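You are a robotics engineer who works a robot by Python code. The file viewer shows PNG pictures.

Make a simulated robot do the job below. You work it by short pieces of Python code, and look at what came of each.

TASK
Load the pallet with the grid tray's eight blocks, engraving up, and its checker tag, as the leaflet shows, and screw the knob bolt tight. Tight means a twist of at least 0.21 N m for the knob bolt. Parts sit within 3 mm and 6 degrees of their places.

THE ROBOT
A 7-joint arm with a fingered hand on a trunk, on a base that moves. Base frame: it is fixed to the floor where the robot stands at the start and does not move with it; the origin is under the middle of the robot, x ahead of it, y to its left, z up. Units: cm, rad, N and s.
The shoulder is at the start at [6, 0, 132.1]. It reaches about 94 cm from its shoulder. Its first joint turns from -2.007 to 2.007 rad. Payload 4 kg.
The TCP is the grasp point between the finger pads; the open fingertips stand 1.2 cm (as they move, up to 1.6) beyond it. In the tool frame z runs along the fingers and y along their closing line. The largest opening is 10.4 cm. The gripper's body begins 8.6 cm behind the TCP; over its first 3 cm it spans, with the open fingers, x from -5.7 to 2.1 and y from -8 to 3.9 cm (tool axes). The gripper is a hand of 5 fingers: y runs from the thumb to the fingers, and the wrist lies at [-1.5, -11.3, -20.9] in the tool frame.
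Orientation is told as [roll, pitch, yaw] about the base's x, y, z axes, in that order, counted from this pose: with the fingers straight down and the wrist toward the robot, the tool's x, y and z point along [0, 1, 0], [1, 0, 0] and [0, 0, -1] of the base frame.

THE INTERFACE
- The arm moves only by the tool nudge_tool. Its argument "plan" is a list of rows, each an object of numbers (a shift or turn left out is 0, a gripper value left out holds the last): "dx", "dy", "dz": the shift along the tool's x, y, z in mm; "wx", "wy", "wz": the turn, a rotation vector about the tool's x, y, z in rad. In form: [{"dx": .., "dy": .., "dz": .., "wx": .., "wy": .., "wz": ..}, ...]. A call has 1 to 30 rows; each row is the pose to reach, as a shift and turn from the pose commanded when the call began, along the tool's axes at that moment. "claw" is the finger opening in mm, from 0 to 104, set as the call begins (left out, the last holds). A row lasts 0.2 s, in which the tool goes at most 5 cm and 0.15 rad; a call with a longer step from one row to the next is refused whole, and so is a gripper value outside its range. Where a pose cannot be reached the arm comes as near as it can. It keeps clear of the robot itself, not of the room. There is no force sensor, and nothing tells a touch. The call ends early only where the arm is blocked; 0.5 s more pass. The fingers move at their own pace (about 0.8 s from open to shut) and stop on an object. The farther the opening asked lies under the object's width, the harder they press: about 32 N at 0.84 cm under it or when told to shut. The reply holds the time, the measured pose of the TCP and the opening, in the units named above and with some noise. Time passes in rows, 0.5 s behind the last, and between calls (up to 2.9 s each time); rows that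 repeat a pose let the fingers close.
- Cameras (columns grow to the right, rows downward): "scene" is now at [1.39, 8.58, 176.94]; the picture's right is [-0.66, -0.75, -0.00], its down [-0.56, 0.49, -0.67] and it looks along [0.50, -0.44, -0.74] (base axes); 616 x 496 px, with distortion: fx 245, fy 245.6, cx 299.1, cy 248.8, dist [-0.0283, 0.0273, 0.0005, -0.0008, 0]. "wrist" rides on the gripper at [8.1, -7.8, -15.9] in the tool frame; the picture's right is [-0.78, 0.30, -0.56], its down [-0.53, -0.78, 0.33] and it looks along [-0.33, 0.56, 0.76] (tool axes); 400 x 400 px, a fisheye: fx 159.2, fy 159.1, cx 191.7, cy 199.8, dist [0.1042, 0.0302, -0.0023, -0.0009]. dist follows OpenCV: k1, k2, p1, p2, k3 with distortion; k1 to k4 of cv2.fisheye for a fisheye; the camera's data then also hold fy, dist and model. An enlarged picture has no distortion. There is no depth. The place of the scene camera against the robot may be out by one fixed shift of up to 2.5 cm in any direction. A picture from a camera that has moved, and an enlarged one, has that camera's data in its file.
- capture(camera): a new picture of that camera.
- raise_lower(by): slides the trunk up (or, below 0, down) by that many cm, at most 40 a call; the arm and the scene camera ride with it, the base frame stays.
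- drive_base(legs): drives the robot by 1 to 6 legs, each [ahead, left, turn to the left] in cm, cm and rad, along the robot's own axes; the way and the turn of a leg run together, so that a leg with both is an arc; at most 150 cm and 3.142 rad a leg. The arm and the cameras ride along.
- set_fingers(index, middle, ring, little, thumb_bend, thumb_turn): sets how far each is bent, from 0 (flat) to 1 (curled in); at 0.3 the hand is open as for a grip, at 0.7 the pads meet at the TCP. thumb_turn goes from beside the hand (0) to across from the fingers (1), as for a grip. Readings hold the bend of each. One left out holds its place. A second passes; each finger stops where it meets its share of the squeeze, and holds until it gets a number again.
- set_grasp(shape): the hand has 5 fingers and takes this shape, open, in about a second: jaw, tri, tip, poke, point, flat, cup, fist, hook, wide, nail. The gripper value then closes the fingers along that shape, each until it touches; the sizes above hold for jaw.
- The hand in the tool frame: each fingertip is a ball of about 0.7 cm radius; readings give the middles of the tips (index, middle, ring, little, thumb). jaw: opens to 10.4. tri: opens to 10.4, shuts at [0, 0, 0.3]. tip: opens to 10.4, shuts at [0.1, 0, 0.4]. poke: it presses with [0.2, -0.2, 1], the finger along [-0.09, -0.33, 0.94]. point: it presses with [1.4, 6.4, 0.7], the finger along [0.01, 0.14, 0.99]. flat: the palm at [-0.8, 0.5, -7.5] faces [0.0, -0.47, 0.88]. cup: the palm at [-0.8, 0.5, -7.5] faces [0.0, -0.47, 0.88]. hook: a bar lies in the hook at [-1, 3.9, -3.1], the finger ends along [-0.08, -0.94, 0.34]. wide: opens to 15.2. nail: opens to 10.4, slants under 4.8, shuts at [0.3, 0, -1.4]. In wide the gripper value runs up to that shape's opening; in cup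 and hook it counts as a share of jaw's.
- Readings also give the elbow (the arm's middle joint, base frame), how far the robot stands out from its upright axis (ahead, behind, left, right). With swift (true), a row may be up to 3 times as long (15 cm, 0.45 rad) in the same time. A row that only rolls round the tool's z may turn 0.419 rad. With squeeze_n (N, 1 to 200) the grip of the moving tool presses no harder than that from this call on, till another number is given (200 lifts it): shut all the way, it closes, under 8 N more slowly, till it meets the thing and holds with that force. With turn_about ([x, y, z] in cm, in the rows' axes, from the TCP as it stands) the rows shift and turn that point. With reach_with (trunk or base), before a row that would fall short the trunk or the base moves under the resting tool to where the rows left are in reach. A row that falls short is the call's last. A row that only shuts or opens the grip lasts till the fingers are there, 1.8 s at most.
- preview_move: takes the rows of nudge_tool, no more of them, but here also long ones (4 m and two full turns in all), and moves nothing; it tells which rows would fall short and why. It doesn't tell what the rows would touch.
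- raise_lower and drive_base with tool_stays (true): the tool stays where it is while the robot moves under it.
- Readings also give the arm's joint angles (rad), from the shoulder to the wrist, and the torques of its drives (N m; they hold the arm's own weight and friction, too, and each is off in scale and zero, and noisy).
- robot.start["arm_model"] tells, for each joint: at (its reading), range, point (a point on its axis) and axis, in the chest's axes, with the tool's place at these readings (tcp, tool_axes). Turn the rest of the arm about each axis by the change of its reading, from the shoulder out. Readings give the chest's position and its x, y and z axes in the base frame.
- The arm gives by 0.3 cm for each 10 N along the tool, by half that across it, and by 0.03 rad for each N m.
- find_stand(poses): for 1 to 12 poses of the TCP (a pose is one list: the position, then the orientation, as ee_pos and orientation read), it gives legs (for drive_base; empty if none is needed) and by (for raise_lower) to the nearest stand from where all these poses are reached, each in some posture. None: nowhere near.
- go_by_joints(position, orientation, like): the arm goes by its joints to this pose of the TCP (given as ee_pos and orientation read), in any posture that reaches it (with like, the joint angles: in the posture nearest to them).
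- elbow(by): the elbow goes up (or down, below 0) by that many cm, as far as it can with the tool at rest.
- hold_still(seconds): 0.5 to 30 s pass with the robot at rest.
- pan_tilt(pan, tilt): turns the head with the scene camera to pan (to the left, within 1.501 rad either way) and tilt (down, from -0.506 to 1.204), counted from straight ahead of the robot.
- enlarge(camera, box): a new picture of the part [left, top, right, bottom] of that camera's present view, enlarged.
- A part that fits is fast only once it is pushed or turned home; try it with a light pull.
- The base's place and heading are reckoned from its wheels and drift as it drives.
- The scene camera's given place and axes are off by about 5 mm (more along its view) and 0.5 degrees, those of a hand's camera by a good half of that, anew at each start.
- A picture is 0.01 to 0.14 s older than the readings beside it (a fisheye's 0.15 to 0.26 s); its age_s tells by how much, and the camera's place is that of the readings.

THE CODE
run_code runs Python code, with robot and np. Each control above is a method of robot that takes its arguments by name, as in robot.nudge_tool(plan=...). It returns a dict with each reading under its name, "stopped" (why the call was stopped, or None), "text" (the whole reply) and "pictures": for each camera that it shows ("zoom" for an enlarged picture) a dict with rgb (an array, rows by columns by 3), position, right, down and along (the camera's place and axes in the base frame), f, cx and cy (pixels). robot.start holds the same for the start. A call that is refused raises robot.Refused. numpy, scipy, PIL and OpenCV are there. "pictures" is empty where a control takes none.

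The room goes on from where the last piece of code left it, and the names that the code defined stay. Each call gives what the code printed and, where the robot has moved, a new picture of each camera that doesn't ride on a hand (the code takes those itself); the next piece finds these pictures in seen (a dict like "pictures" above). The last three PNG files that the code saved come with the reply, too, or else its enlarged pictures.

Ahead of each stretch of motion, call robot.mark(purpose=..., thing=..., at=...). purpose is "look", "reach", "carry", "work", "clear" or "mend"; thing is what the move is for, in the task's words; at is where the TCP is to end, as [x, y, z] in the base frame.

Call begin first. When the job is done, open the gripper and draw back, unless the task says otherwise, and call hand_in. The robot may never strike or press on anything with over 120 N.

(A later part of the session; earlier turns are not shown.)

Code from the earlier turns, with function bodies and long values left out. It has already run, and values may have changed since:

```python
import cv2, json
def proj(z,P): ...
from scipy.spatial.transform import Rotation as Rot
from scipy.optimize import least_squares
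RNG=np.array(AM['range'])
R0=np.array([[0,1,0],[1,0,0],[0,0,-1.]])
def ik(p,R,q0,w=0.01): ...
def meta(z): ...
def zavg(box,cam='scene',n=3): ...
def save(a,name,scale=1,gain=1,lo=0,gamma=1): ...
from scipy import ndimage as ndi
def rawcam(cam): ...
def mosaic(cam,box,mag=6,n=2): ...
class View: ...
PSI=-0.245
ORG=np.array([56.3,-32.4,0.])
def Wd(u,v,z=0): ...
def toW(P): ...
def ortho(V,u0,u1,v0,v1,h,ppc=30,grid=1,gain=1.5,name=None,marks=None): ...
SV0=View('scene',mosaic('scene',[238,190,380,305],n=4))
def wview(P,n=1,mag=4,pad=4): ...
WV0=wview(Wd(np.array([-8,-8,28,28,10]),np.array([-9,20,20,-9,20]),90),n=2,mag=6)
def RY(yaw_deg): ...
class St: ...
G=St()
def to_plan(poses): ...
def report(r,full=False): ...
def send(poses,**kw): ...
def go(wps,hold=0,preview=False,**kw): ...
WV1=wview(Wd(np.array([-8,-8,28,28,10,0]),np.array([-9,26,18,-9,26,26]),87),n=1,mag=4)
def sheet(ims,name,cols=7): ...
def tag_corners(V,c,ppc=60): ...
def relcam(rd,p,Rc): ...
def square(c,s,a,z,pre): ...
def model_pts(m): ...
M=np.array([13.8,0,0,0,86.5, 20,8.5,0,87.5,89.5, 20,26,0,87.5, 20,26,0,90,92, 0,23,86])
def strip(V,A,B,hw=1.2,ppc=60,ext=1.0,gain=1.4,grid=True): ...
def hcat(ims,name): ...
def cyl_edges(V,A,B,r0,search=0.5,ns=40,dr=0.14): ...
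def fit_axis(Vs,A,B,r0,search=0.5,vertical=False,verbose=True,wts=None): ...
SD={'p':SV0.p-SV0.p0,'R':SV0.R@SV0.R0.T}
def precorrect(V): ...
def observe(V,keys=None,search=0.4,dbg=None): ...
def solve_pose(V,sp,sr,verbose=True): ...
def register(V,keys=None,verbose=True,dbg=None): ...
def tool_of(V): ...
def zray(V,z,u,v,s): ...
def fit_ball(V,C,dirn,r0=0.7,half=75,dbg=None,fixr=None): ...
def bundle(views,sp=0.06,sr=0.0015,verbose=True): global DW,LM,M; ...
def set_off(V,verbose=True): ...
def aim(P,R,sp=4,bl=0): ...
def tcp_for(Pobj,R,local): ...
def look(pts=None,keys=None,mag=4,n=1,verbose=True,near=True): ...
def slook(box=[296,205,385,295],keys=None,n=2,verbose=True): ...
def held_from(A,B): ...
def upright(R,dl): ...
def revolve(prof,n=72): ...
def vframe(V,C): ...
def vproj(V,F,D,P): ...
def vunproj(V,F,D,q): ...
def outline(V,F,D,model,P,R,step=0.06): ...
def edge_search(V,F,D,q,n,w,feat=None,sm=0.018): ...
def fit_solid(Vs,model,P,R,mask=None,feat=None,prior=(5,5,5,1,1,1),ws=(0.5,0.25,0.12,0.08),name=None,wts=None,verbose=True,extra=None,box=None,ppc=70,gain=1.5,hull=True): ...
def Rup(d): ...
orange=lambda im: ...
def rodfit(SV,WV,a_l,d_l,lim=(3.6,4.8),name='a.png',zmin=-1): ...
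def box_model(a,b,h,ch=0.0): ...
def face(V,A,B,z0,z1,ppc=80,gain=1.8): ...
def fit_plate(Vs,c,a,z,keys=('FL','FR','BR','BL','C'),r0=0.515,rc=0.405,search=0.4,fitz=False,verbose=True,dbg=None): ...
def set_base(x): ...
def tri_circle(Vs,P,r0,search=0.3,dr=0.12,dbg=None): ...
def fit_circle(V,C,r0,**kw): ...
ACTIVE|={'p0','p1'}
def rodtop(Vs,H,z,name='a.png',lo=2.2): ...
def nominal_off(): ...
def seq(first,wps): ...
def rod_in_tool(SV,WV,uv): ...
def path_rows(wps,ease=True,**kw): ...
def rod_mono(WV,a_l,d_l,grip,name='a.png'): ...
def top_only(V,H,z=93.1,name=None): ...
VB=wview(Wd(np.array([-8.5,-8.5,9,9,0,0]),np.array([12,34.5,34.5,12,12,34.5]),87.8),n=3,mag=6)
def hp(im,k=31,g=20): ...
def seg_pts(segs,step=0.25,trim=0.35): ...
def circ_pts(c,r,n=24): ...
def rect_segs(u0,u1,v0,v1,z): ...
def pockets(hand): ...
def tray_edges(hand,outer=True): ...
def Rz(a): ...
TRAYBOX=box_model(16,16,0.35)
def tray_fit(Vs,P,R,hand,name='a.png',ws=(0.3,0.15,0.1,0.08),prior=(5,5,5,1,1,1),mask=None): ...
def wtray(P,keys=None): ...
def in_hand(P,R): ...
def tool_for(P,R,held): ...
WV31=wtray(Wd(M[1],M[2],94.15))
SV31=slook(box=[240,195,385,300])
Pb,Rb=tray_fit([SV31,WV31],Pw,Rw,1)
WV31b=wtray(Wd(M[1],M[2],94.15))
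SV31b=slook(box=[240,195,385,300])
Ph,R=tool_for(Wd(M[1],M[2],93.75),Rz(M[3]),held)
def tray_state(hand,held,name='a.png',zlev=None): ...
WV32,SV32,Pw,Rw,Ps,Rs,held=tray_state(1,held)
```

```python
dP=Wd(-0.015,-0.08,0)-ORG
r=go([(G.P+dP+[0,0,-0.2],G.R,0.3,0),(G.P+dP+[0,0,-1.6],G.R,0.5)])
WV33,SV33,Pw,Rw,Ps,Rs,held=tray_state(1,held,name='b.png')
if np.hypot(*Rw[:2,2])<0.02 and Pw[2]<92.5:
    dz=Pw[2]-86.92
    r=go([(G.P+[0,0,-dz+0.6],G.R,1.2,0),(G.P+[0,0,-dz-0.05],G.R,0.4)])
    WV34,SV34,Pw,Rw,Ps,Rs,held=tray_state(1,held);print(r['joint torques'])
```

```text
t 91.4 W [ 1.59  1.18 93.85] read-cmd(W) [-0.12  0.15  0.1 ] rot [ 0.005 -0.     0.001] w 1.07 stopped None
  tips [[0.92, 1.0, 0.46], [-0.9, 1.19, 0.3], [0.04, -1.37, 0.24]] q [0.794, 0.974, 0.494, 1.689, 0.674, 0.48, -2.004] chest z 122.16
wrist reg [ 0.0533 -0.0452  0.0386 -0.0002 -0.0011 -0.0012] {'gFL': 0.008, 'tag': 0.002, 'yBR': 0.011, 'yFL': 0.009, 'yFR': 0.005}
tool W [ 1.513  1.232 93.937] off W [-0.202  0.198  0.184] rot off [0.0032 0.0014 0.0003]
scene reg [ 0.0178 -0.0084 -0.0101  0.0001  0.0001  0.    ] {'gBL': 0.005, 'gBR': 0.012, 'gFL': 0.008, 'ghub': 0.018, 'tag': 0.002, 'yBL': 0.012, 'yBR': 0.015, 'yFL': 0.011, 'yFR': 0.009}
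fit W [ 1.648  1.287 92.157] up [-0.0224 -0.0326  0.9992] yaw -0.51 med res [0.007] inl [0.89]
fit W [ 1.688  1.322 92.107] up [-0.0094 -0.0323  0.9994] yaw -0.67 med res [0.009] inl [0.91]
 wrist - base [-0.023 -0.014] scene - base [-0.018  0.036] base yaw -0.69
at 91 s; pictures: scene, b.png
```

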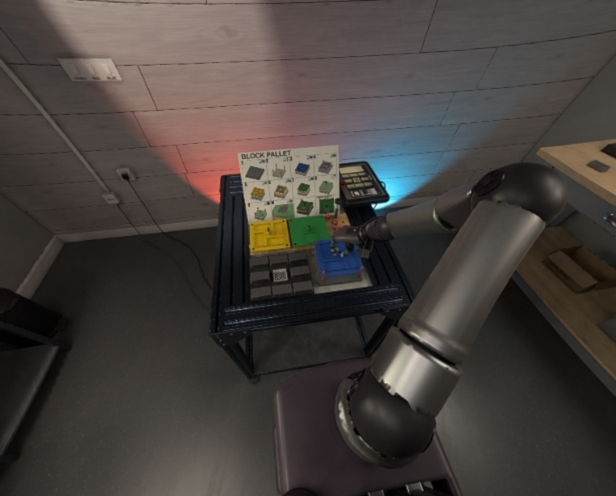

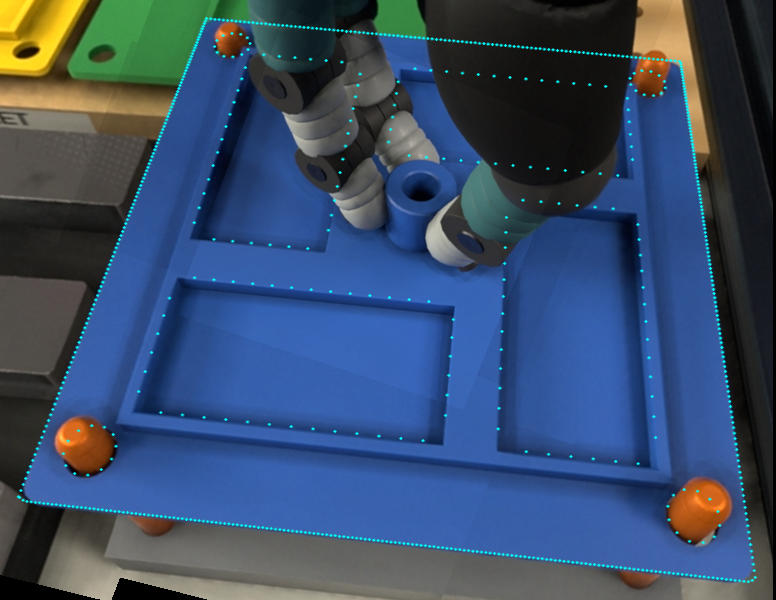

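```python
G.off=G.off+Wd(0.06,0,0)-ORG
P1,R=tool_for(Wd(M[1],M[2],90.5),Rz(M[3]),held);P2,_=tool_for(Wd(M[1],M[2],87.5),Rz(M[3]),held);P3,_=tool_for(Wd(M[1],M[2],86.85),Rz(M[3]),held)
r=go([aim(P1,R,1.0),aim(P2,R,1.2),aim(P3,R,0.4)])
WV34,SV34,Pw,Rw,Ps,Rs,held=tray_state(1,held);print(r['joint torques'])
```

```text
t 93.2 W [ 1.69  1.36 88.76] read-cmd(W) [-0.03  0.25  0.31] rot [ 0.004 -0.001  0.004] w 1.08 stopped None
  tips [[0.92, 1.0, 0.46], [-0.9, 1.19, 0.3], [0.04, -1.37, 0.24]] q [0.754, 1.093, 0.464, 1.646, 0.693, 0.405, -2.072] chest z 122.28
wrist reg [ 0.0235  0.0639  0.0603  0.0008 -0.0011  0.0007] {'gFL': 0.008, 'tag': 0.0, 'yFL': 0.009, 'yFR': 0.007}
tool W [ 1.628  1.338 88.771] off W [-0.09   0.231  0.322] rot off [ 0.0037 -0.0025  0.0048]
scene reg [ 0.024  -0.0185 -0.0315  0.0002  0.0001  0.0001] {'gBL': 0.003, 'gBR': 0.005, 'gFL': 0.009, 'gFR': 0.01, 'ghub': 0.01, 'tag': 0.0, 'yBL': 0.003, 'yBR': 0.015, 'yFL': 0.013, 'yFR': 0.002}
fit W [ 1.669  1.321 86.975] up [-0.0089 -0.0025  1.    ] yaw -0.42 med res [0.008] inl [0.94]
fit W [ 1.804  1.374 86.844] up [0.0077 0.0071 0.9999] yaw -0.52 med res [0.009] inl [0.88]
 wrist - base [-0.002  0.02 ] scene - base [0.046 0.111] base yaw -0.69
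[-0.39, -18.04, 3.4, -4.88, -0.07, 0.5, 0.01]
at 93 s; pictures: scene, a.png
```

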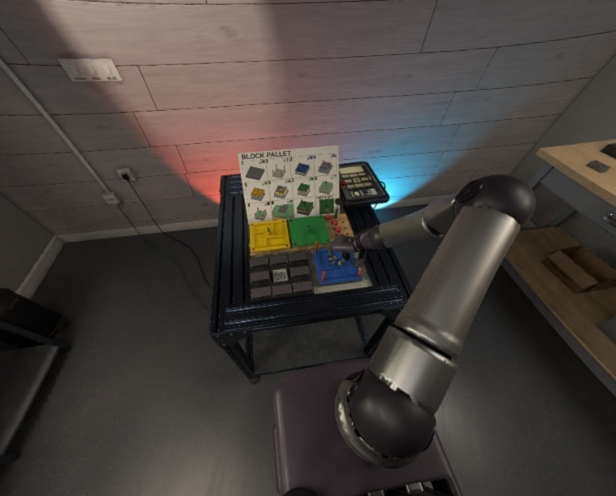

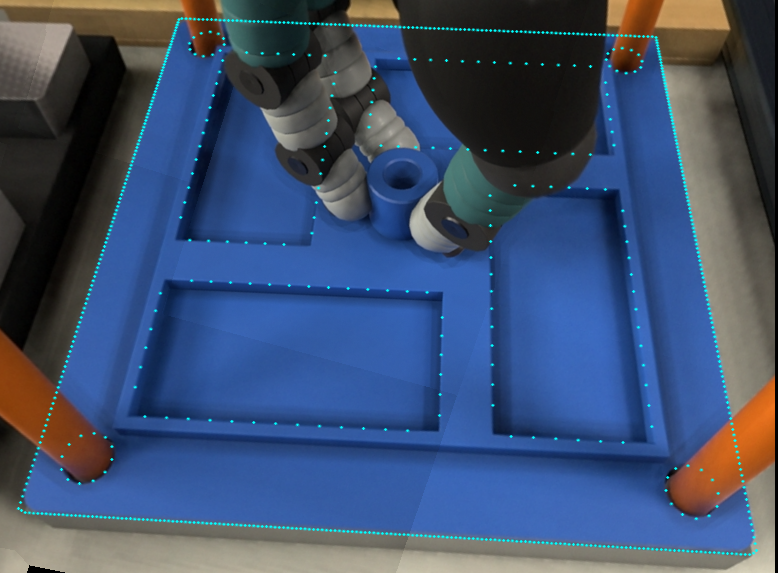

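```python
zz=robot.enlarge(camera='scene',box=[490,235,610,325])['pictures']['zoom']
Pt0,Rt0=tool_of(WV0)
for k,(uv,x) in {'idxPIP':((197,242),1.95),'idxDIP':((129,264),1.75),'midPIP':((222,176),0.0),'idxMCP':((352,199),1.3),'ringPIP':((349,270),-1.75),'ringDIP':((404,352),-1.7),'thumbIP':((420,562),0.65)}.items():
    o,d=zray(SV0,zz,*uv,1.6);o=Rt0.T@(o-Pt0);d=Rt0.T@d;print(k,(o+d*(x-o[0])/d[0]).round(2),d.round(2))
z=zavg([310,215,385,285],n=2);save(z['rgb'],'a.png',1.8,gain=1.8)
```

```text
idxPIP [ 1.95  4.39 -3.82] [-0.72  0.33  0.61]
idxDIP [ 1.75  5.27 -1.36] [-0.7   0.33  0.63]
midPIP [ 0.    6.28 -4.24] [-0.72  0.35  0.6 ]
idxMCP [ 1.3   2.93 -7.83] [-0.74  0.32  0.58]
ringPIP [-1.75  2.77 -3.87] [-0.74  0.3   0.6 ]
ringDIP [-1.7   0.13 -3.49] [-0.75  0.28  0.61]
thumbIP [ 0.65 -5.3  -1.55] [-0.73  0.22  0.64]
at 93 s; pictures: a.png
```

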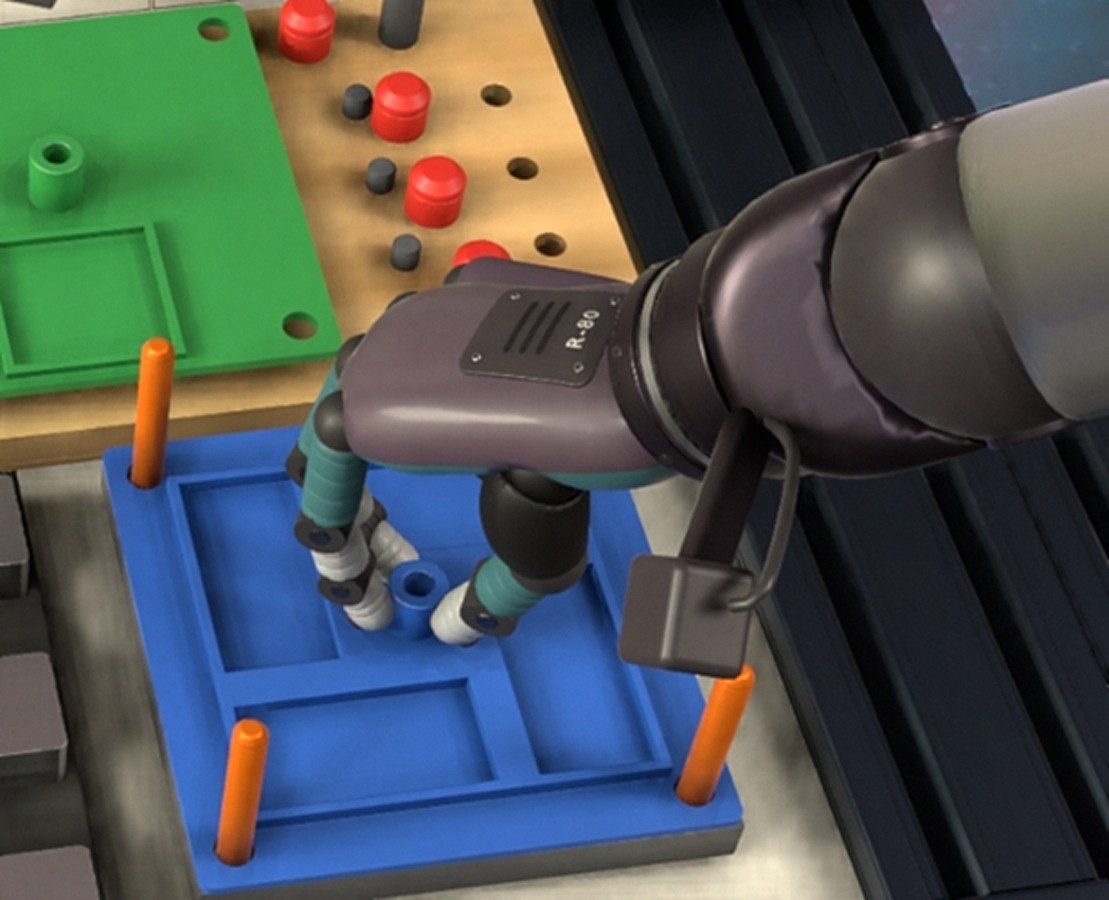

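```python
def block_model(a,b,h,ch=0.2,ce=0.04):
    pts=[]
    for dz,sh in((0,ce),(-ce,0),(-h+ce,0),(-h,ce)):
        for i in(-1,1):
            for j in(-1,1):
                for t in np.linspace(0,np.pi/2,4): pts.append((i*(a/2-ch+(ch-sh)*np.cos(t)),j*(b/2-ch+(ch-sh)*np.sin(t)),dz))
    return np.array(pts)
def top_edges(V,c,a=3.4,b=6.9,w=0.3):
    """outer edges of a block's top in the level plane: u0,u1,v0,v1"""
    u,v,z=c;out=[]
    for ax,sg in((0,-1),(0,1),(1,-1),(1,1)):
        ts=np.linspace(-w,w,121);ss=np.linspace(-1,1,30)*((b,a)[ax]/2-0.5);T,S=np.meshgrid(ts,ss,indexing='ij');off=sg*((a,b)[ax]/2+T)
        im,ok=V.sample(Wd(u+off,v+S,z) if ax==0 else Wd(u+S,v+off,z))
        if not ok.all(): out.append(np.nan);continue
        g=-ndi.gaussian_filter1d(im.mean((1,2)),3,order=1);out.append(c[ax]+sg*((a,b)[ax]/2+ts[np.argmax(g)]))
    return np.array(out)
for c in ((7.05,30.8),(6.9,23.35),(7.05,15.95),(0.4,30.95),(0.35,15.95)):
    for n,V in (('VB',VB),('SV0',SV0),('WV1',WV1)):
        e=top_edges(V,(*c,87.55));print(c,n,e.round(2),(e[1]-e[0]).round(3),(e[3]-e[2]).round(3),((e[0]+e[1])/2).round(3),((e[2]+e[3])/2).round(3))
hcat([ortho(V,-14,-6,6,16,86.0,ppc=40,grid=1,gain=2.5) for V in (SV0,WV0,WV1)],'a.png')
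```

```text
(7.05, 30.8) VB [ 5.36  8.79 27.39 34.34] 3.43 6.945 7.075 30.862
(7.05, 30.8) SV0 [ 5.3   8.75 27.39 34.38] 3.45 6.99 7.03 30.885
(7.05, 30.8) WV1 [ 5.3   8.78 27.38 34.36] 3.48 6.99 7.045 30.87
(6.9, 23.35) VB [ 5.17  8.6  19.87 26.8 ] 3.425 6.94 6.882 23.335
(6.9, 23.35) SV0 [ 5.12  8.58 19.86 26.86] 3.46 6.995 6.85 23.358
(6.9, 23.35) WV1 [ 5.14  8.6  19.85 26.8 ] 3.46 6.96 6.865 23.325
(7.05, 15.95) VB [ 5.31  8.74 12.39 19.32] 3.425 6.93 7.022 15.855
(7.05, 15.95) SV0 [ 5.26  8.7  12.36 19.36] 3.445 7.005 6.982 15.862
(7.05, 15.95) WV1 [ 5.26  8.73 12.32 19.3 ] 3.465 6.98 6.998 15.81
(0.4, 30.95) VB [-1.34  2.07 27.54 34.47] 3.41 6.935 0.365 31.002
(0.4, 30.95) SV0 [-1.38  2.06 27.47 34.51] 3.45 7.04 0.34 30.99
(0.4, 30.95) WV1 [-1.36  2.06 27.56 34.48] 3.42 6.92 0.355 31.015
(0.35, 15.95) VB [-1.4   2.02 12.42 19.34] 3.415 6.925 0.312 15.882
(0.35, 15.95) SV0 [-1.45  2.01 12.39 19.44] 3.46 7.055 0.28 15.918
(0.35, 15.95) WV1 [-1.42  2.02 12.35 19.33] 3.445 6.98 0.298 15.84
at 93 s; pictures: a.png
```

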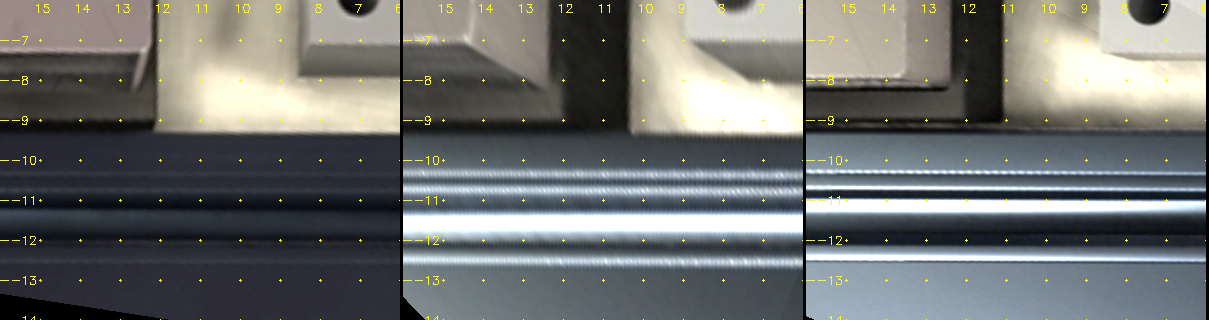

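```python
BH=2.2;BLK=block_model(3.42,6.92,BH)
TOPE=seg_pts(rect_segs(-1.71,1.71,-3.46,3.46,-0.02),step=0.12,trim=0.35)
BL={}
for k,c in {'bl':(7.06,30.86),'bm':(6.87,23.34),'br':(7.0,15.85),'ml':(0.35,31.0),'mr':(0.3,15.88),'fl':(-6.4,30.95),'fm':(-6.4,23.5),'fr':(-6.35,15.9)}.items():
    Vs=[SV0,WV1]+([VB] if k[0]!='f' else [])
    print(k,end=' ');BL[k]=fit_solid(Vs,BLK,Wd(*c,87.53),Rz(0),extra=TOPE,hull=False,ws=(0.25,0.15,0.1),prior=(1,1,0.003,1e-4,1e-4,0.1),name='a.png' if k=='fl' else None)
def Rroll(deg): return Rot.from_rotvec([0,np.radians(deg),0]).as_matrix()
print('little finger with +10 deg',toW(ORG+RY(0)@Rroll(10)@np.array([-4.1,2.2,-4.9])),' -10',toW(ORG+RY(0)@Rroll(-10)@np.array([-4.1,2.2,-4.9])))
def grasp_pose(k,off=0.0,roll=0,depth=0.68):
    P,Rb=BL[k];R=Rb@Rz(0).T@RY(0)@Rroll(roll)
    return P+Rb@np.array([0,off,-depth])-R@np.array([0,-0.03,0.35]),R
nominal_off();G.off[2]=0.25
Pg,R=grasp_pose('mr')
robot.mark(purpose='clear',thing='blue tray',at=(G.Pt+[0,0,7]).round(1).tolist())
first=[(G.P+[0,0,0.02],G.R),(G.P+[0,0,0.06],G.R)]
poses=seq(first,[(G.P+[0,0,7.3],G.R,2.8,2.0),aim(Pg+[0,0,8.3],RY(3),4.4,2.5),aim(Pg+[0,0,2.2],R,2.5),aim(Pg,R,1.1)]);print(len(poses))
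```

```text
bl fit W [ 7.065 30.891 87.528] up [-0. -0.  1.] yaw 0.10 med res [0.015, 0.017, 0.005] inl [0.78, 0.88, 1.0]
bm fit W [ 6.878 23.341 87.544] up [-0. -0.  1.] yaw -0.17 med res [0.018, 0.015, 0.006] inl [0.73, 0.97, 1.0]
br fit W [ 7.017 15.846 87.532] up [-0. -0.  1.] yaw 0.16 med res [0.017, 0.014, 0.005] inl [0.74, 0.96, 0.99]
ml fit W [ 0.359 31.02  87.551] up [-0. -0.  1.] yaw -0.00 med res [0.015, 0.005, 0.005] inl [0.73, 0.99, 0.99]
mr fit W [ 0.303 15.849 87.544] up [-0. -0.  1.] yaw 0.22 med res [0.014, 0.012, 0.003] inl [0.82, 0.91, 0.93]
fl fit W [-6.428 30.974 87.544] up [-0.  0.  1.] yaw 0.31 med res [0.012, 0.0] inl [0.95, 1.0]
fm fit W [-6.456 23.504 87.532] up [-0. -0.  1.] yaw -0.08 med res [0.014, 0.004] inl [0.84, 1.0]
fr fit W [-6.417 15.906 87.565] up [-0. -0.  1.] yaw 0.15 med res [0.016, 0.007] inl [0.82, 1.0]
little finger with +10 deg [ 2.2        -4.88858786  4.11360046]  -10 [ 2.2        -3.18683572  5.53751552]
18
at 93 s; pictures: scene, a.png
```

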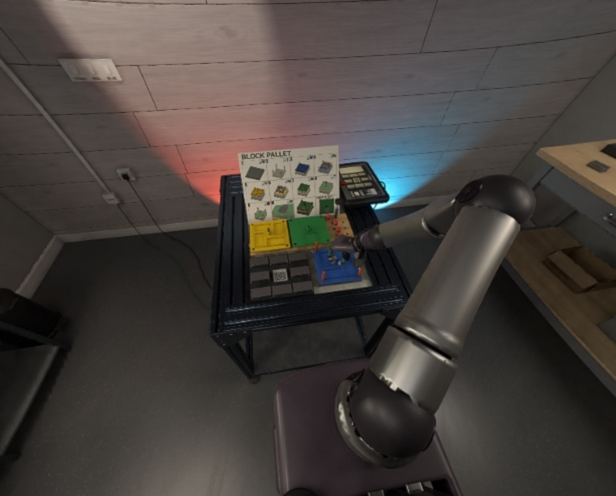

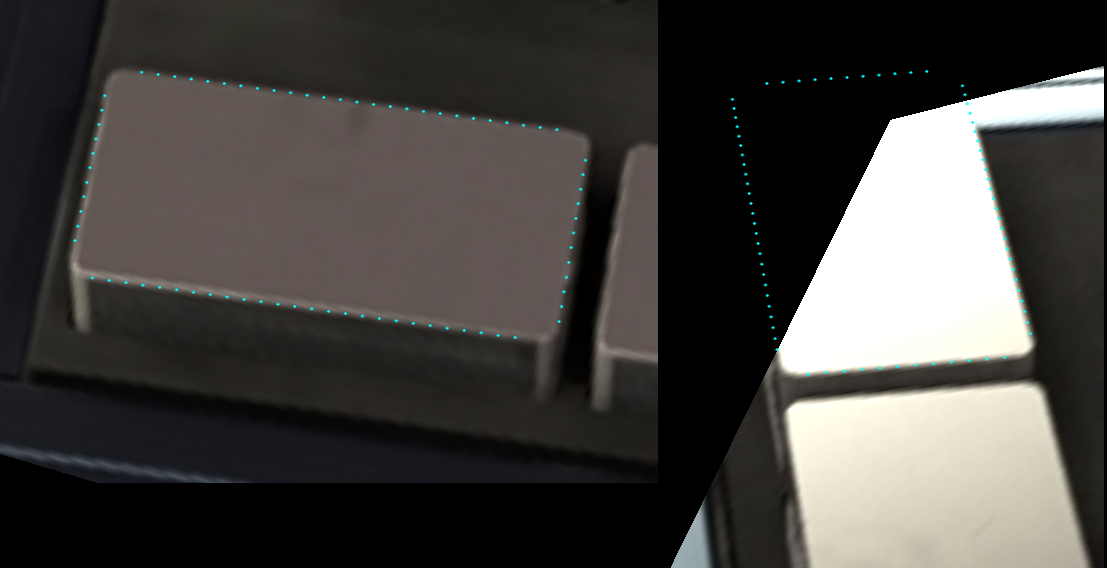

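```python
robot.mark(purpose='reach',thing='first block',at=Pg.round(1).tolist())
r=send(poses,claw=46)
def wblock(extra=()):
    """hand-camera view of the grip's surroundings and the fixed landmarks"""
    c=G.P+G.off;pts=[LM[k] for k in ACTIVE]+[c+Wd(i*5,j*5,-1.5)-ORG for i in(-1,1) for j in(-1,1)]+list(extra)
    return look(pts=pts)
WV35=wblock()
Pk,Rk=fit_solid([WV35],BLK,*BL['mr'],extra=TOPE,hull=False,ws=(0.3,0.15,0.1),prior=(1,1,0.003,1e-4,1e-4,0.1),name='a.png',box=2)
h=in_hand(Pk,Rk);print('block top in tool',h[0].round(3),Rot.from_matrix(h[1]@R0.T).as_rotvec().round(3))
```

```text
t 97.9 W [ 0.26 15.9  87.32] read-cmd(W) [-0.15  0.27  0.36] rot [0.006 0.003 0.004] w 4.7 stopped None
  tips [[0.94, 2.98, 0.38], [-0.86, 2.96, 0.47], [0.11, -3.12, 0.32]] q [0.627, 1.292, 0.88, 1.953, 0.709, -0.796, -1.302] chest z 122.08
wrist reg [-0.0341  0.131  -0.0388  0.0012  0.0007  0.0002] {'gFL': 0.01, 'ghub': 0.013, 'yFL': 0.019, 'yFR': 0.026}
tool W [ 0.192 15.982 87.227] off W [-0.221  0.352  0.263] rot off [0.0063 0.0034 0.0041]
fit W [ 0.299 15.781 87.544] up [-0. -0.  1.] yaw 0.19 med res [0.001] inl [0.99]
block top in tool [-0.2    0.104 -0.319] [-0.003 -0.004  0.007]
at 98 s; pictures: scene, a.png
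```

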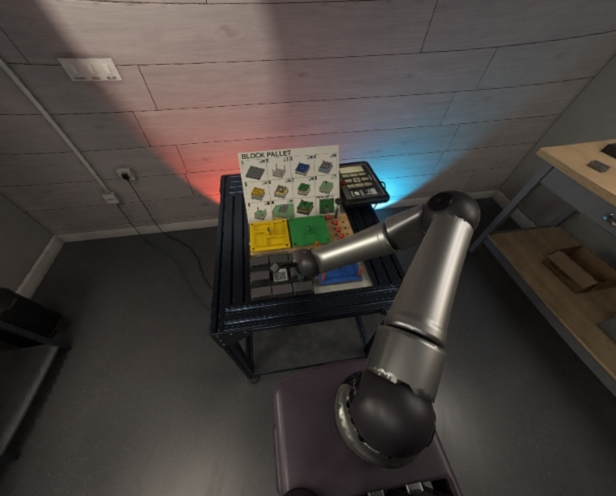

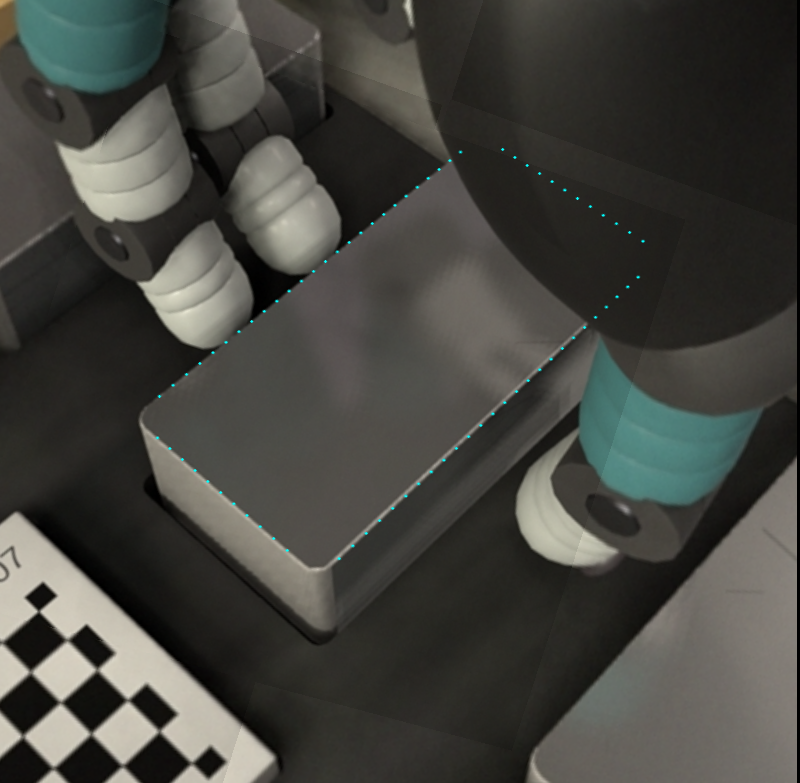

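```python
r=send([(G.P,G.R)],claw=0,squeeze_n=16)
CH=np.array(r['chest position']);CR=np.array(r['chest axes']).T
def ikw(P,R,q0): return ik(CR.T@(P-CH),CR.T@R,q0,w=0.3)
camP=SV34.p;qn=np.array(r['joint angles']);best=[]
for u in(-12,-4):
  for v in(-6,3):
    for z in(106,113,120):
      for az in(110,135,160):
        for yaw in(60,90):
          P=Wd(u,v,z);d=camP-P;d/=np.linalg.norm(d)
          for tilt in range(50,90,2):
              a=np.radians(az)+PSI;t=np.radians(tilt);n=np.array([np.sin(t)*np.cos(a),np.sin(t)*np.sin(a),-np.cos(t)])
              if n@d>=0.3: break
          else: continue
          ax=np.cross([0,0,-1.],n);R=Rot.from_rotvec(ax/np.linalg.norm(ax)*t).as_matrix()@RY(yaw)
          q,e=ikw(P,R,qn);wr=P+R@np.array([-1.5,-11.3,-20.9])
          rows=max(Rot.from_matrix(R@RY(0).T).magnitude()/0.13,np.linalg.norm(P-Wd(0,16,96))/4)+max(Rot.from_matrix(R@RY(90).T).magnitude()/0.13,np.linalg.norm(P-Wd(-1,-3,96))/4)
          mg=np.minimum(q-RNG[:,0],RNG[:,1]-q).min()
          if e<0.3 and mg>0.2 and wr[2]>104: best.append((round(rows,1),u,v,z,az,yaw,tilt,round(wr[2]),q.round(2)))
best.sort(key=lambda b:b[0])
for b in best[:12]: print(b)
```

```text
t 99.6 W [ 0.32 15.86 87.31] read-cmd(W) [-0.09  0.23  0.35] rot [0.007 0.003 0.004] w 2.85 stopped None
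  tips [[0.9, 2.02, 0.39], [-0.89, 2.0, 0.35], [0.02, -2.35, 0.31]] q [0.628, 1.292, 0.88, 1.951, 0.705, -0.796, -1.302] chest z 122.08
(20.5, -4, 3, 120, 135, 60, 62, 126, array([ 0.98,  1.12,  0.93,  1.18,  0.4 ,  1.7 , -0.88]))
(21.3, -12, 3, 120, 135, 60, 66, 125, array([ 1.19,  1.05,  0.98,  1.48,  0.4 ,  1.66, -0.93]))
(21.3, -4, -6, 120, 110, 60, 66, 121, array([ 1.22,  1.3 ,  1.07,  1.13,  0.48,  1.69, -1.1 ]))
(21.7, -12, -6, 120, 110, 60, 68, 120, array([ 1.45,  1.26,  1.1 ,  1.4 ,  0.45,  1.67, -1.16]))
(21.7, -4, 3, 113, 135, 60, 68, 117, array([ 0.94,  1.27,  0.86,  1.14,  0.39,  1.7 , -0.93]))
(22.2, -12, 3, 113, 135, 60, 70, 116, array([ 1.13,  1.18,  0.87,  1.45,  0.37,  1.63, -1.02]))
(22.2, -4, -6, 113, 110, 60, 70, 112, array([ 1.19,  1.44,  0.99,  1.08,  0.46,  1.71, -1.18]))
(22.2, -4, 3, 106, 135, 60, 70, 109, array([ 0.9 ,  1.41,  0.78,  1.07,  0.37,  1.7 , -1.01]))
(22.6, -12, -6, 113, 110, 60, 72, 111, array([ 1.4 ,  1.39,  0.99,  1.35,  0.42,  1.68, -1.25]))
(22.6, -12, 3, 106, 160, 60, 72, 113, array([ 0.78,  1.19,  0.57,  1.27,  0.21,  1.76, -0.92]))
(23.0, -12, 3, 106, 135, 60, 74, 108, array([ 1.07,  1.34,  0.77,  1.37,  0.35,  1.64, -1.09]))
(23.0, -12, 3, 120, 110, 60, 74, 118, array([ 1.46,  1.31,  1.19,  1.66,  0.48,  1.42, -1.16]))
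at 100 s; pictures: scene
```

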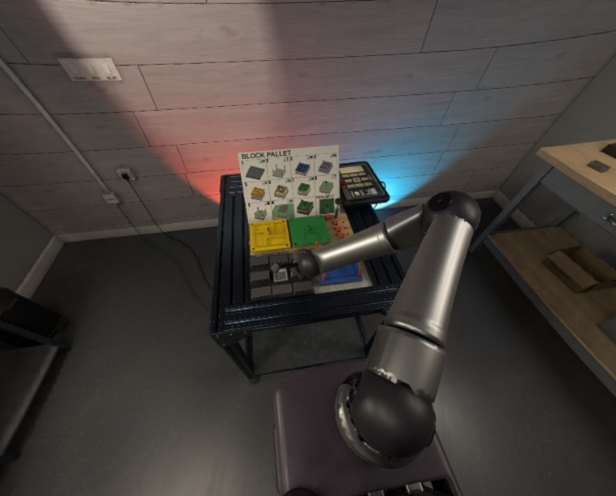

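```python
WV36=wblock()
Pk,Rk=fit_solid([WV36],BLK,Pk,Rk,extra=TOPE,hull=False,ws=(0.3,0.15,0.1),prior=(1,1,0.02,0.1,0.1,0.1))
held=in_hand(Pk,Rk);print(held[0].round(3),Rot.from_matrix(held[1]@R0.T).as_rotvec().round(3))
a=np.radians(135)+PSI;t=np.radians(68);n=np.array([np.sin(t)*np.cos(a),np.sin(t)*np.sin(a),-np.cos(t)]);ax=np.cross([0,0,-1.],n)
Rl=Rot.from_rotvec(ax/np.linalg.norm(ax)*t).as_matrix()@RY(60);Pl=Wd(-8,3,116)
robot.mark(purpose='look',thing='engraving of the first block',at=Pl.round(1).tolist())
r=go([(G.P+[0,0,0.8],G.R,0.6,0),(G.P+[0,0,10],G.R,3.2,3),(Pl,Rl,4.4)])
w=rawcam('scene');q=proj(w,Pl-SD['p'])[0];print(q)
z=zavg([q[0]-30,q[1]-24,q[0]+30,q[1]+24],n=3);save(z['rgb'],'a.png',1.8,gain=2)
```

```text
wrist reg [ 0.0143  0.0486 -0.1106  0.0013  0.0013  0.0022] {'gFL': 0.015, 'ghub': 0.023, 'yBL': 0.005, 'yFL': 0.01, 'yFR': 0.005}
tool W [ 0.244 15.949 87.161] off W [-0.169  0.319  0.197] rot off [0.0059 0.003  0.0049]
fit W [ 0.163 15.784 87.543] up [ 0.0008 -0.0053  1.    ] yaw 0.07 med res [0.002] inl [0.94]
[-0.162 -0.084 -0.382] [-0.002  0.002  0.01 ]
t 104.4 W [ -7.97   3.06 116.14] read-cmd(W) [0.03 0.06 0.14] rot [-0.002 -0.002 -0.004] w 2.76 stopped None
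  tips [[0.9, 2.02, 0.39], [-0.89, 2.0, 0.35], [-0.09, -2.39, 0.3]] q [1.094, 1.201, 0.984, 1.333, 0.34, 1.641, -0.887] chest z 122.1
[352.03665433 232.92299746]
at 104 s; pictures: scene, a.png
```

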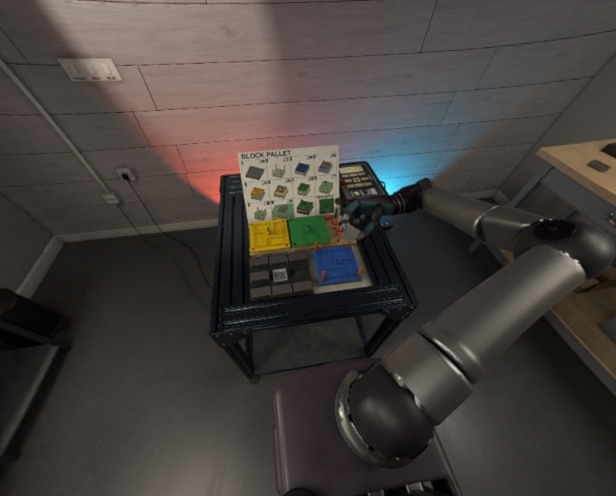

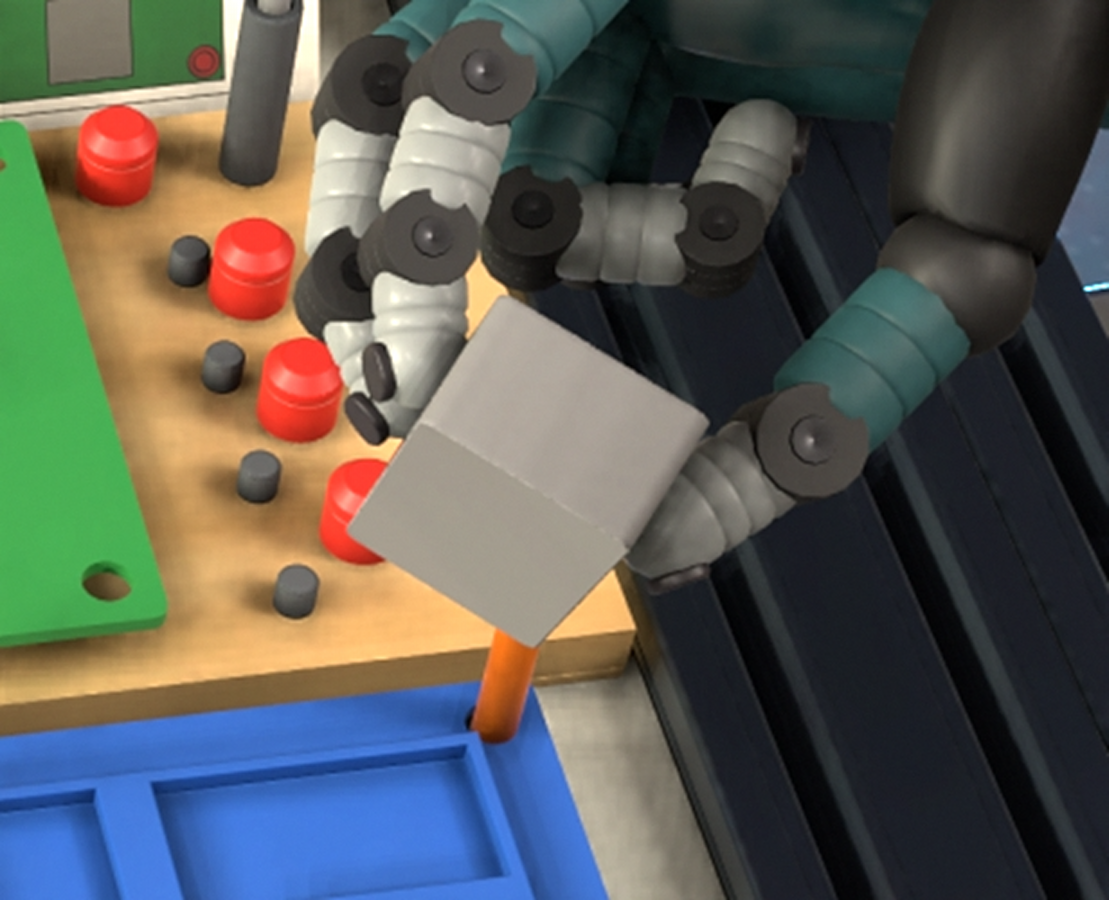

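```python
SV37=slook(box=[240,195,385,300],n=3)
WV37=View('wrist',[zavg([140,180,220,260],'wrist',3)]);precorrect(WV37);set_off(WV37)
Pk,Rk=G.Pt+G.Rt@held[0],G.Rt@held[1]
Pk,Rk=fit_solid([WV37],BLK,Pk,Rk,extra=TOPE,hull=False,ws=(0.3,0.15,0.1),prior=(0.1,0.1,0.1,0.1,0.1,0.1),name='b.png');h=in_hand(Pk,Rk);print(h[0].round(3),Rot.from_matrix(h[1]@R0.T).as_rotvec().round(3))
for bh in(2.1,2.2,2.3,2.4,2.5,2.6):
    print(bh,end=' ');fit_solid([SV37],block_model(3.42,6.92,bh),Pk,Rk,ws=(0.3,0.15,0.1),prior=(0.3,0.3,0.3,0.01,0.01,0.01),extra=seg_pts([((-1.7,3.46,-bh),(1.7,3.46,-bh))],step=0.06),name='a.png' if bh==2.2 else None,ppc=120)
PT_,RT_=tray_fit([SV37],Wd(M[1],M[2],86.95),Rz(M[3]),1,name='c.png',prior=(1,1,0.002,1e-4,1e-4,0.1))
for k in('bFL','bFR','bBL'):
    H=LM[k];e=cyl_edges(SV37,H+[0,0,1.5],H+[0,0,5.5],0.49,0.3);print(k,round(float((e[0]-H)@e[4]),3),round(float((e[1]-H)@e[4]),3),e[2:4])
```

```text
scene reg [ 0.0376 -0.0235 -0.0317  0.0001  0.0001  0.    ] {'gBL': 0.002, 'gBR': 0.006, 'gFL': 0.005, 'gFR': 0.006, 'ghub': 0.014, 'tag': 0.003, 'yBL': 0.008, 'yBR': 0.021, 'yFL': 0.014, 'yFR': 0.004}
tool W [ -8.014   3.078 116.25 ] off W [-0.014  0.078  0.25 ] rot off [-0.0014 -0.0004 -0.0028]
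fit W [ -7.778   2.816 116.152] up [ 0.6687 -0.635   0.3869] yaw 52.36 med res [0.004] inl [0.93]
[-0.212 -0.075 -0.29 ] [ 0.029 -0.005 -0.01 ]
2.1 fit W [ -7.907   2.964 116.075] up [ 0.6556 -0.6554  0.375 ] yaw 50.77 med res [0.006] inl [0.96]
2.2 fit W [ -7.895   2.94  116.125] up [ 0.647  -0.6554  0.3895] yaw 50.66 med res [0.006] inl [0.97]
2.3 fit W [ -7.557   2.757 115.785] up [ 0.6436 -0.6533  0.3986] yaw 50.84 med res [0.007] inl [0.97]
2.4 fit W [ -7.616   2.768 115.921] up [ 0.6337 -0.6534  0.4142] yaw 50.68 med res [0.005] inl [0.97]
2.5 fit W [ -7.533   2.708 115.886] up [ 0.6259 -0.6524  0.4273] yaw 50.66 med res [0.006] inl [0.96]
2.6 fit W [ -7.453   2.651 115.855] up [ 0.6183 -0.6509  0.4405] yaw 50.66 med res [0.005] inl [0.95]
fit W [ 1.793  1.373 86.844] up [0.0097 0.0077 0.9999] yaw -0.59 med res [0.009] inl [0.89]
bFL -0.007 -0.017 (np.float64(0.5041705986816442), 0.006980979673703647)
bFR -0.044 -0.041 (np.float64(0.4970708351660632), 0.006458272848438794)
bBL -0.034 -0.017 (np.float64(0.49818980679684177), 0.013054495466835965)
at 104 s; pictures: b.png, a.png, c.png
```

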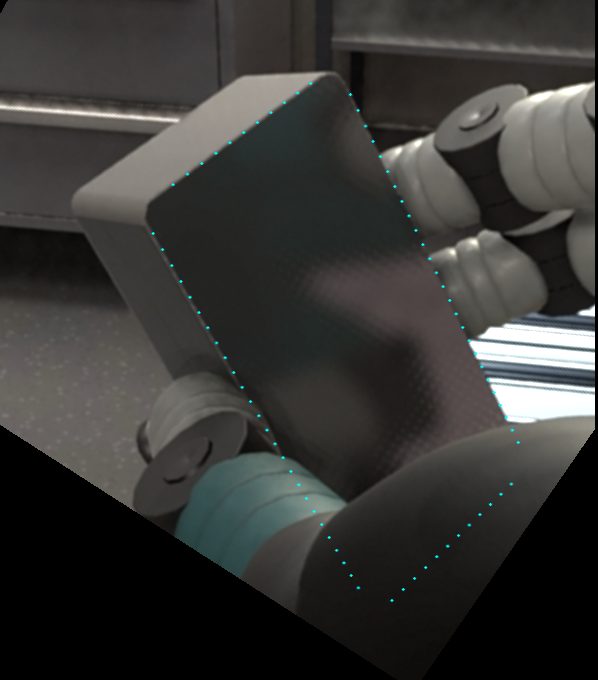

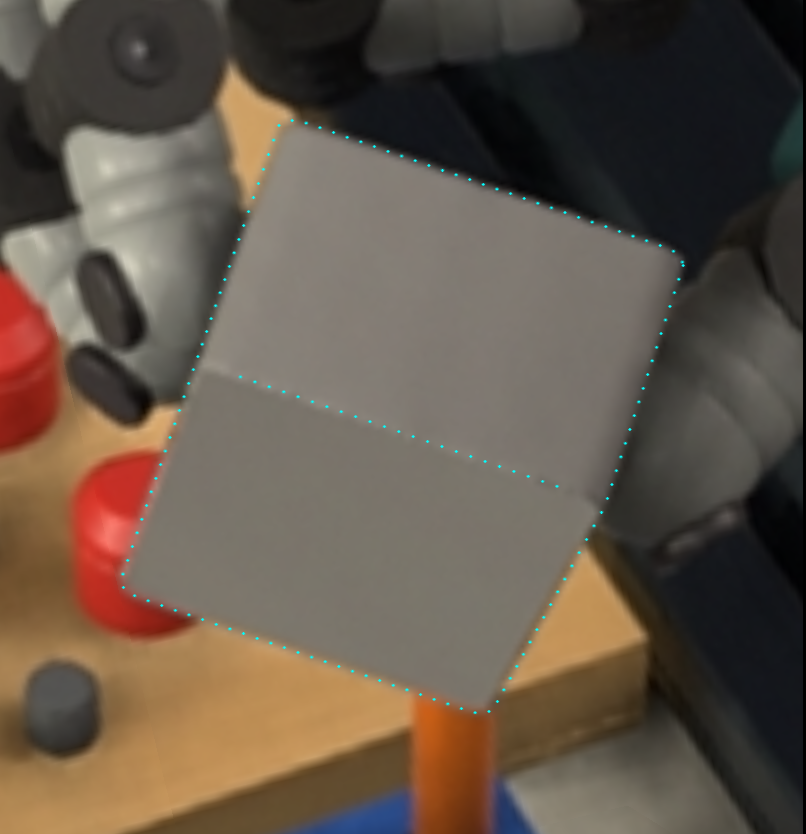

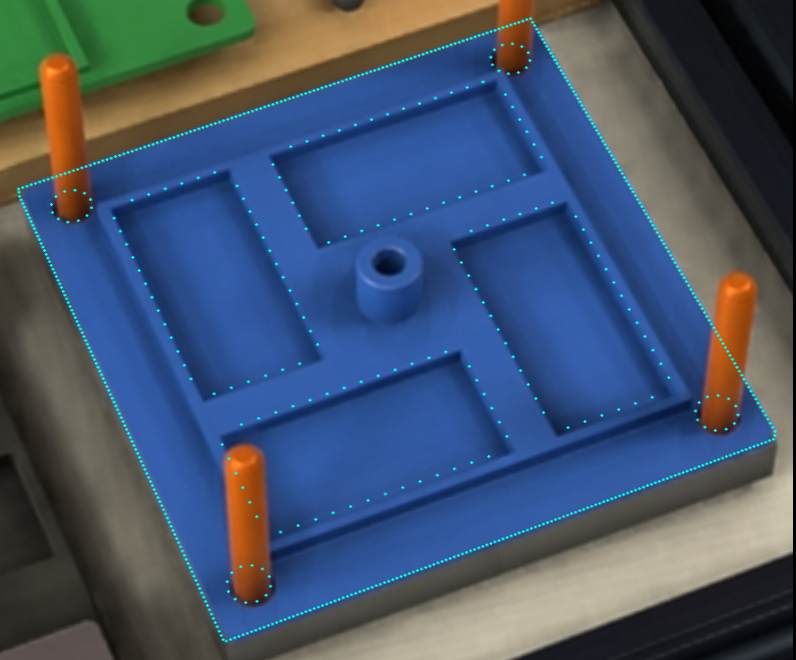

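```python
def fit_solid(Vs,model,P,R,mask=None,feat=None,prior=(5,5,5,1,1,1),ws=(0.5,0.25,0.12,0.08),name=None,wts=None,verbose=True,extra=None,box=None,ppc=70,gain=1.5,hull=True,occl=None):
    P0,R0_=np.array(P,float),R.copy();x=np.zeros(6);pr=np.array(prior,float)
    pose=lambda x:(P0+x[:3],Rot.from_rotvec(x[3:]).as_matrix()@R0_)
    for w in ws:
        P,R=pose(x);data=[];c=max(1,w*6)
        for j,V in enumerate(Vs):
            F,D=vframe(V,P+R@model.mean(0));m,n=outline(V,F,D,model,P,R,step=0.06 if np.ptp(model[:,0])<10 else 0.15)
            if not hull: m,n=m[:0],n[:0]
            if extra is not None:
                em,et=extra;q0=vproj(V,F,D,em@R.T+P);tg=vproj(V,F,D,(em+0.01*et)@R.T+P)-q0;tg/=np.linalg.norm(tg,axis=1)[:,None]
                m=np.vstack([m,em]);n=np.vstack([n,np.c_[tg[:,1],-tg[:,0]]])
            if mask is not None: k=mask(m,j);m,n=m[k],n[k]
            if occl is not None: k=~occl(V,m@R.T+P);m,n=m[k],n[k]
            if len(m)<4: continue
            q=vproj(V,F,D,m@R.T+P);t,s,ok=edge_search(V,F,D,q,n,w,feat)
            wt=np.minimum(s/max(np.percentile(s,60),1e-6),1)*ok*(1 if wts is None else wts[j])
            data.append((V,F,D,m,n,q+t[:,None]*n,wt))
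        def f(x,split=False):
            P,R=pose(x);o=[wt*((vproj(V,F,D,m@R.T+P)-e)*n).sum(1)/0.02 for V,F,D,m,n,e,wt in data]
            if split: return o
            o=np.concatenate(o);return np.r_[0.4*np.sign(o)*c*np.sqrt(np.log1p((o/c)**2)),x/pr]
        x=least_squares(f,x,x_scale=np.minimum(pr,[.1,.1,.1,.02,.02,.02])).x
    P,R=pose(x)
    if verbose: print('fit W',toW(P).round(3),'up',toW(ORG+R[:,2]).round(4),'yaw %.2f'%np.degrees(np.arctan2(R[1,0],R[0,0])-PSI),'med res',[round(float(np.median(np.abs(o))*0.02),3) for o in f(x,True)],'inl',[round(float((np.abs(o)<1.5).mean()),2) for o in f(x,True)],'n',[len(d[3]) for d in data])
    if name:
        ims=[]
        for V,F,D,m,n,e,wt in data:
            qa=vproj(V,F,D,model@R.T+P);lo=qa.min(0)-(box or 1.0);hi=qa.max(0)+(box or 1.0)
            X,Y=np.meshgrid(np.arange(lo[0],hi[0],1/ppc),np.arange(lo[1],hi[1],1/ppc));im,_=V.sample(vunproj(V,F,D,np.stack([X,Y],-1)))
            im=np.clip(im*gain,0,255).astype(np.uint8).copy()
            for qq in (vproj(V,F,D,m@R.T+P)[::2]-lo)*ppc: cv2.circle(im,(int(qq[0]*16),int(qq[1]*16)),13,(0,255,255),-1,cv2.LINE_AA,4)
            ims.append(im)
        hcat(ims,name)
    return P,R
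def seg_dist(o,X,a,b):
    """distance between the sight lines o->X and the segment a-b"""
    ts=np.linspace(0,1,9);S=a+ts[:,None]*(b-a);d=X-o;L=np.linalg.norm(d,axis=1);d=d/L[:,None]
    s=np.clip((S-o)@d.T,0,L[None,:]);return np.linalg.norm(S[:,None,:]-(o+s[...,None]*d[None]),axis=-1).min(0)
def hand_caps():
    tp=np.array(G.last['fingertips'],float);C=[]
    for i in(0,1):
        t=tp[i]
        if t[2]>-1:
            dip=t+[0,0.7,-1.3];pip=np.array([t[0]*0.5+(0.65,-0.45)[i],t[1]*0.35+2.7+0.6*i,-3.5]);C+=[(t,dip,0.8),(dip,pip,1.0),(pip,np.array([(1.3,-0.8)[i],2.6,-7.6]),1.05)]
    t=tp[4];ip=np.array([-0.1,t[1]*0.65-1.65,-1.25]);mp=np.array([0.2,t[1]*0.25-3.6,-4.2])
    C+=[(t,ip,0.95),(ip,mp,1.15),(mp,np.array([0.5,-3.4,-8.0]),1.95),(np.array([0.5,2.2,-8.]),np.array([0,-6,-15.]),2.3),(np.array([-3.5,1.5,-8.5]),np.array([-2.5,-6,-15.]),2.3),(np.array([-2.6,2.4,-3.9]),np.array([-2.6,-0.3,-3.8]),1.0)]
    return C
PLACED=[]
def occl_hand(V,X):
    k=np.zeros(len(X),bool)
    for a,b,r_ in hand_caps(): k|=seg_dist(V.p,X,G.Pt+G.Rt@a,G.Pt+G.Rt@b)<r_+0.08
    if V.cam=='scene':
        for a,b,r_ in (([8.1,-7.8,-15.9],[9,-9,-18],2.6),([8,-9,-18],[0,-11,-20],1.6),([-1.5,-7,-15.5],[-1.5,-11.3,-21],5.0)): k|=seg_dist(V.p,X,G.Pt+G.Rt@np.array(a,float),G.Pt+G.Rt@np.array(b,float))<r_
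    return k
def occl_box(V,X,P,R,half,cz,pad=0.05):
    o=R.T@(V.p-P)-[0,0,cz];d=(X-V.p)@R;h=np.array(half)+pad
    with np.errstate(divide='ignore'): t1=(-h-o)/d;t2=(h-o)/d
    tn=np.minimum(t1,t2).max(1);tf=np.maximum(t1,t2).min(1);return (tn<tf)&(tn<1)&(tf>0)
def occl_rods(V,X):
    k=np.zeros(len(X),bool)
    for n in('bFL','bFR','bBL','bBR'): k|=seg_dist(V.p,X,LM[n],np.r_[LM[n][:2],93.0])<0.6
    return k
def occl_all(blocks):
    def f(V,X):
        k=occl_hand(V,X)|occl_rods(V,X)
        for P,R in blocks: k|=occl_box(V,X,P,R,(1.71,3.46,1.1),-1.1)
        return k
    return f
def pocket_edges(hand,step=0.12):
    segs=[]
    for p in pockets(hand): segs+=rect_segs(*p,0.5)
    return seg_pts(segs,step=step,trim=0.2)
TRAY=fit_solid([SV37],TRAYBOX,Wd(M[1],M[2],86.95),Rz(M[3]),extra=pocket_edges(1),hull=False,ws=(0.25,0.12,0.08),prior=(1,1,0.002,1e-4,1e-4,0.1),occl=occl_rods)
def pocket_pose(name,hand,TR):
    c={'F':(-4.165,2.405),'R':(-2.405,-4.165),'B':(4.165,-2.405),'L':(2.405,4.165)}[name]
    if hand<0: c={'F':(-4.165,-2.405),'R':(2.405,-4.165),'B':(4.165,2.405),'L':(-2.405,4.165)}[name]
    return TR[0]+TR[1]@np.r_[c,BH],TR[1]@Rot.from_euler('z',np.pi/2*(name in 'RL')).as_matrix()
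held=h;Pp,Rp=pocket_pose('R',1,TRAY)
nominal_off();G.off[2]=0.25
Ph,R=tool_for(Pp+[0,0,0.9],Rp,held)
robot.mark(purpose='carry',thing='first block',at=(Ph-[0,0,0.9]).round(1).tolist())
r=go([aim(Ph+[0,0,9.5],R,4.4,3),aim(Ph+[0,0,2],R,2.5),aim(Ph,R,1.1)])
```

```text
fit W [ 1.601  1.411 86.95 ] up [-0.  0.  1.] yaw -0.47 med res [0.012] inl [0.94] n [639]
t 107.9 W [-1.13 -2.7  89.71] read-cmd(W) [-0.16  0.16  0.2 ] rot [ 0.002  0.003 -0.001] w 2.75 stopped None
  tips [[0.9, 2.02, 0.39], [-0.89, 2.0, 0.35], [0.01, -2.26, 0.29]] q [1.0, 1.372, 0.923, 1.34, -0.384, 1.047, -1.824] chest z 122.12
at 108 s; pictures: scene
```

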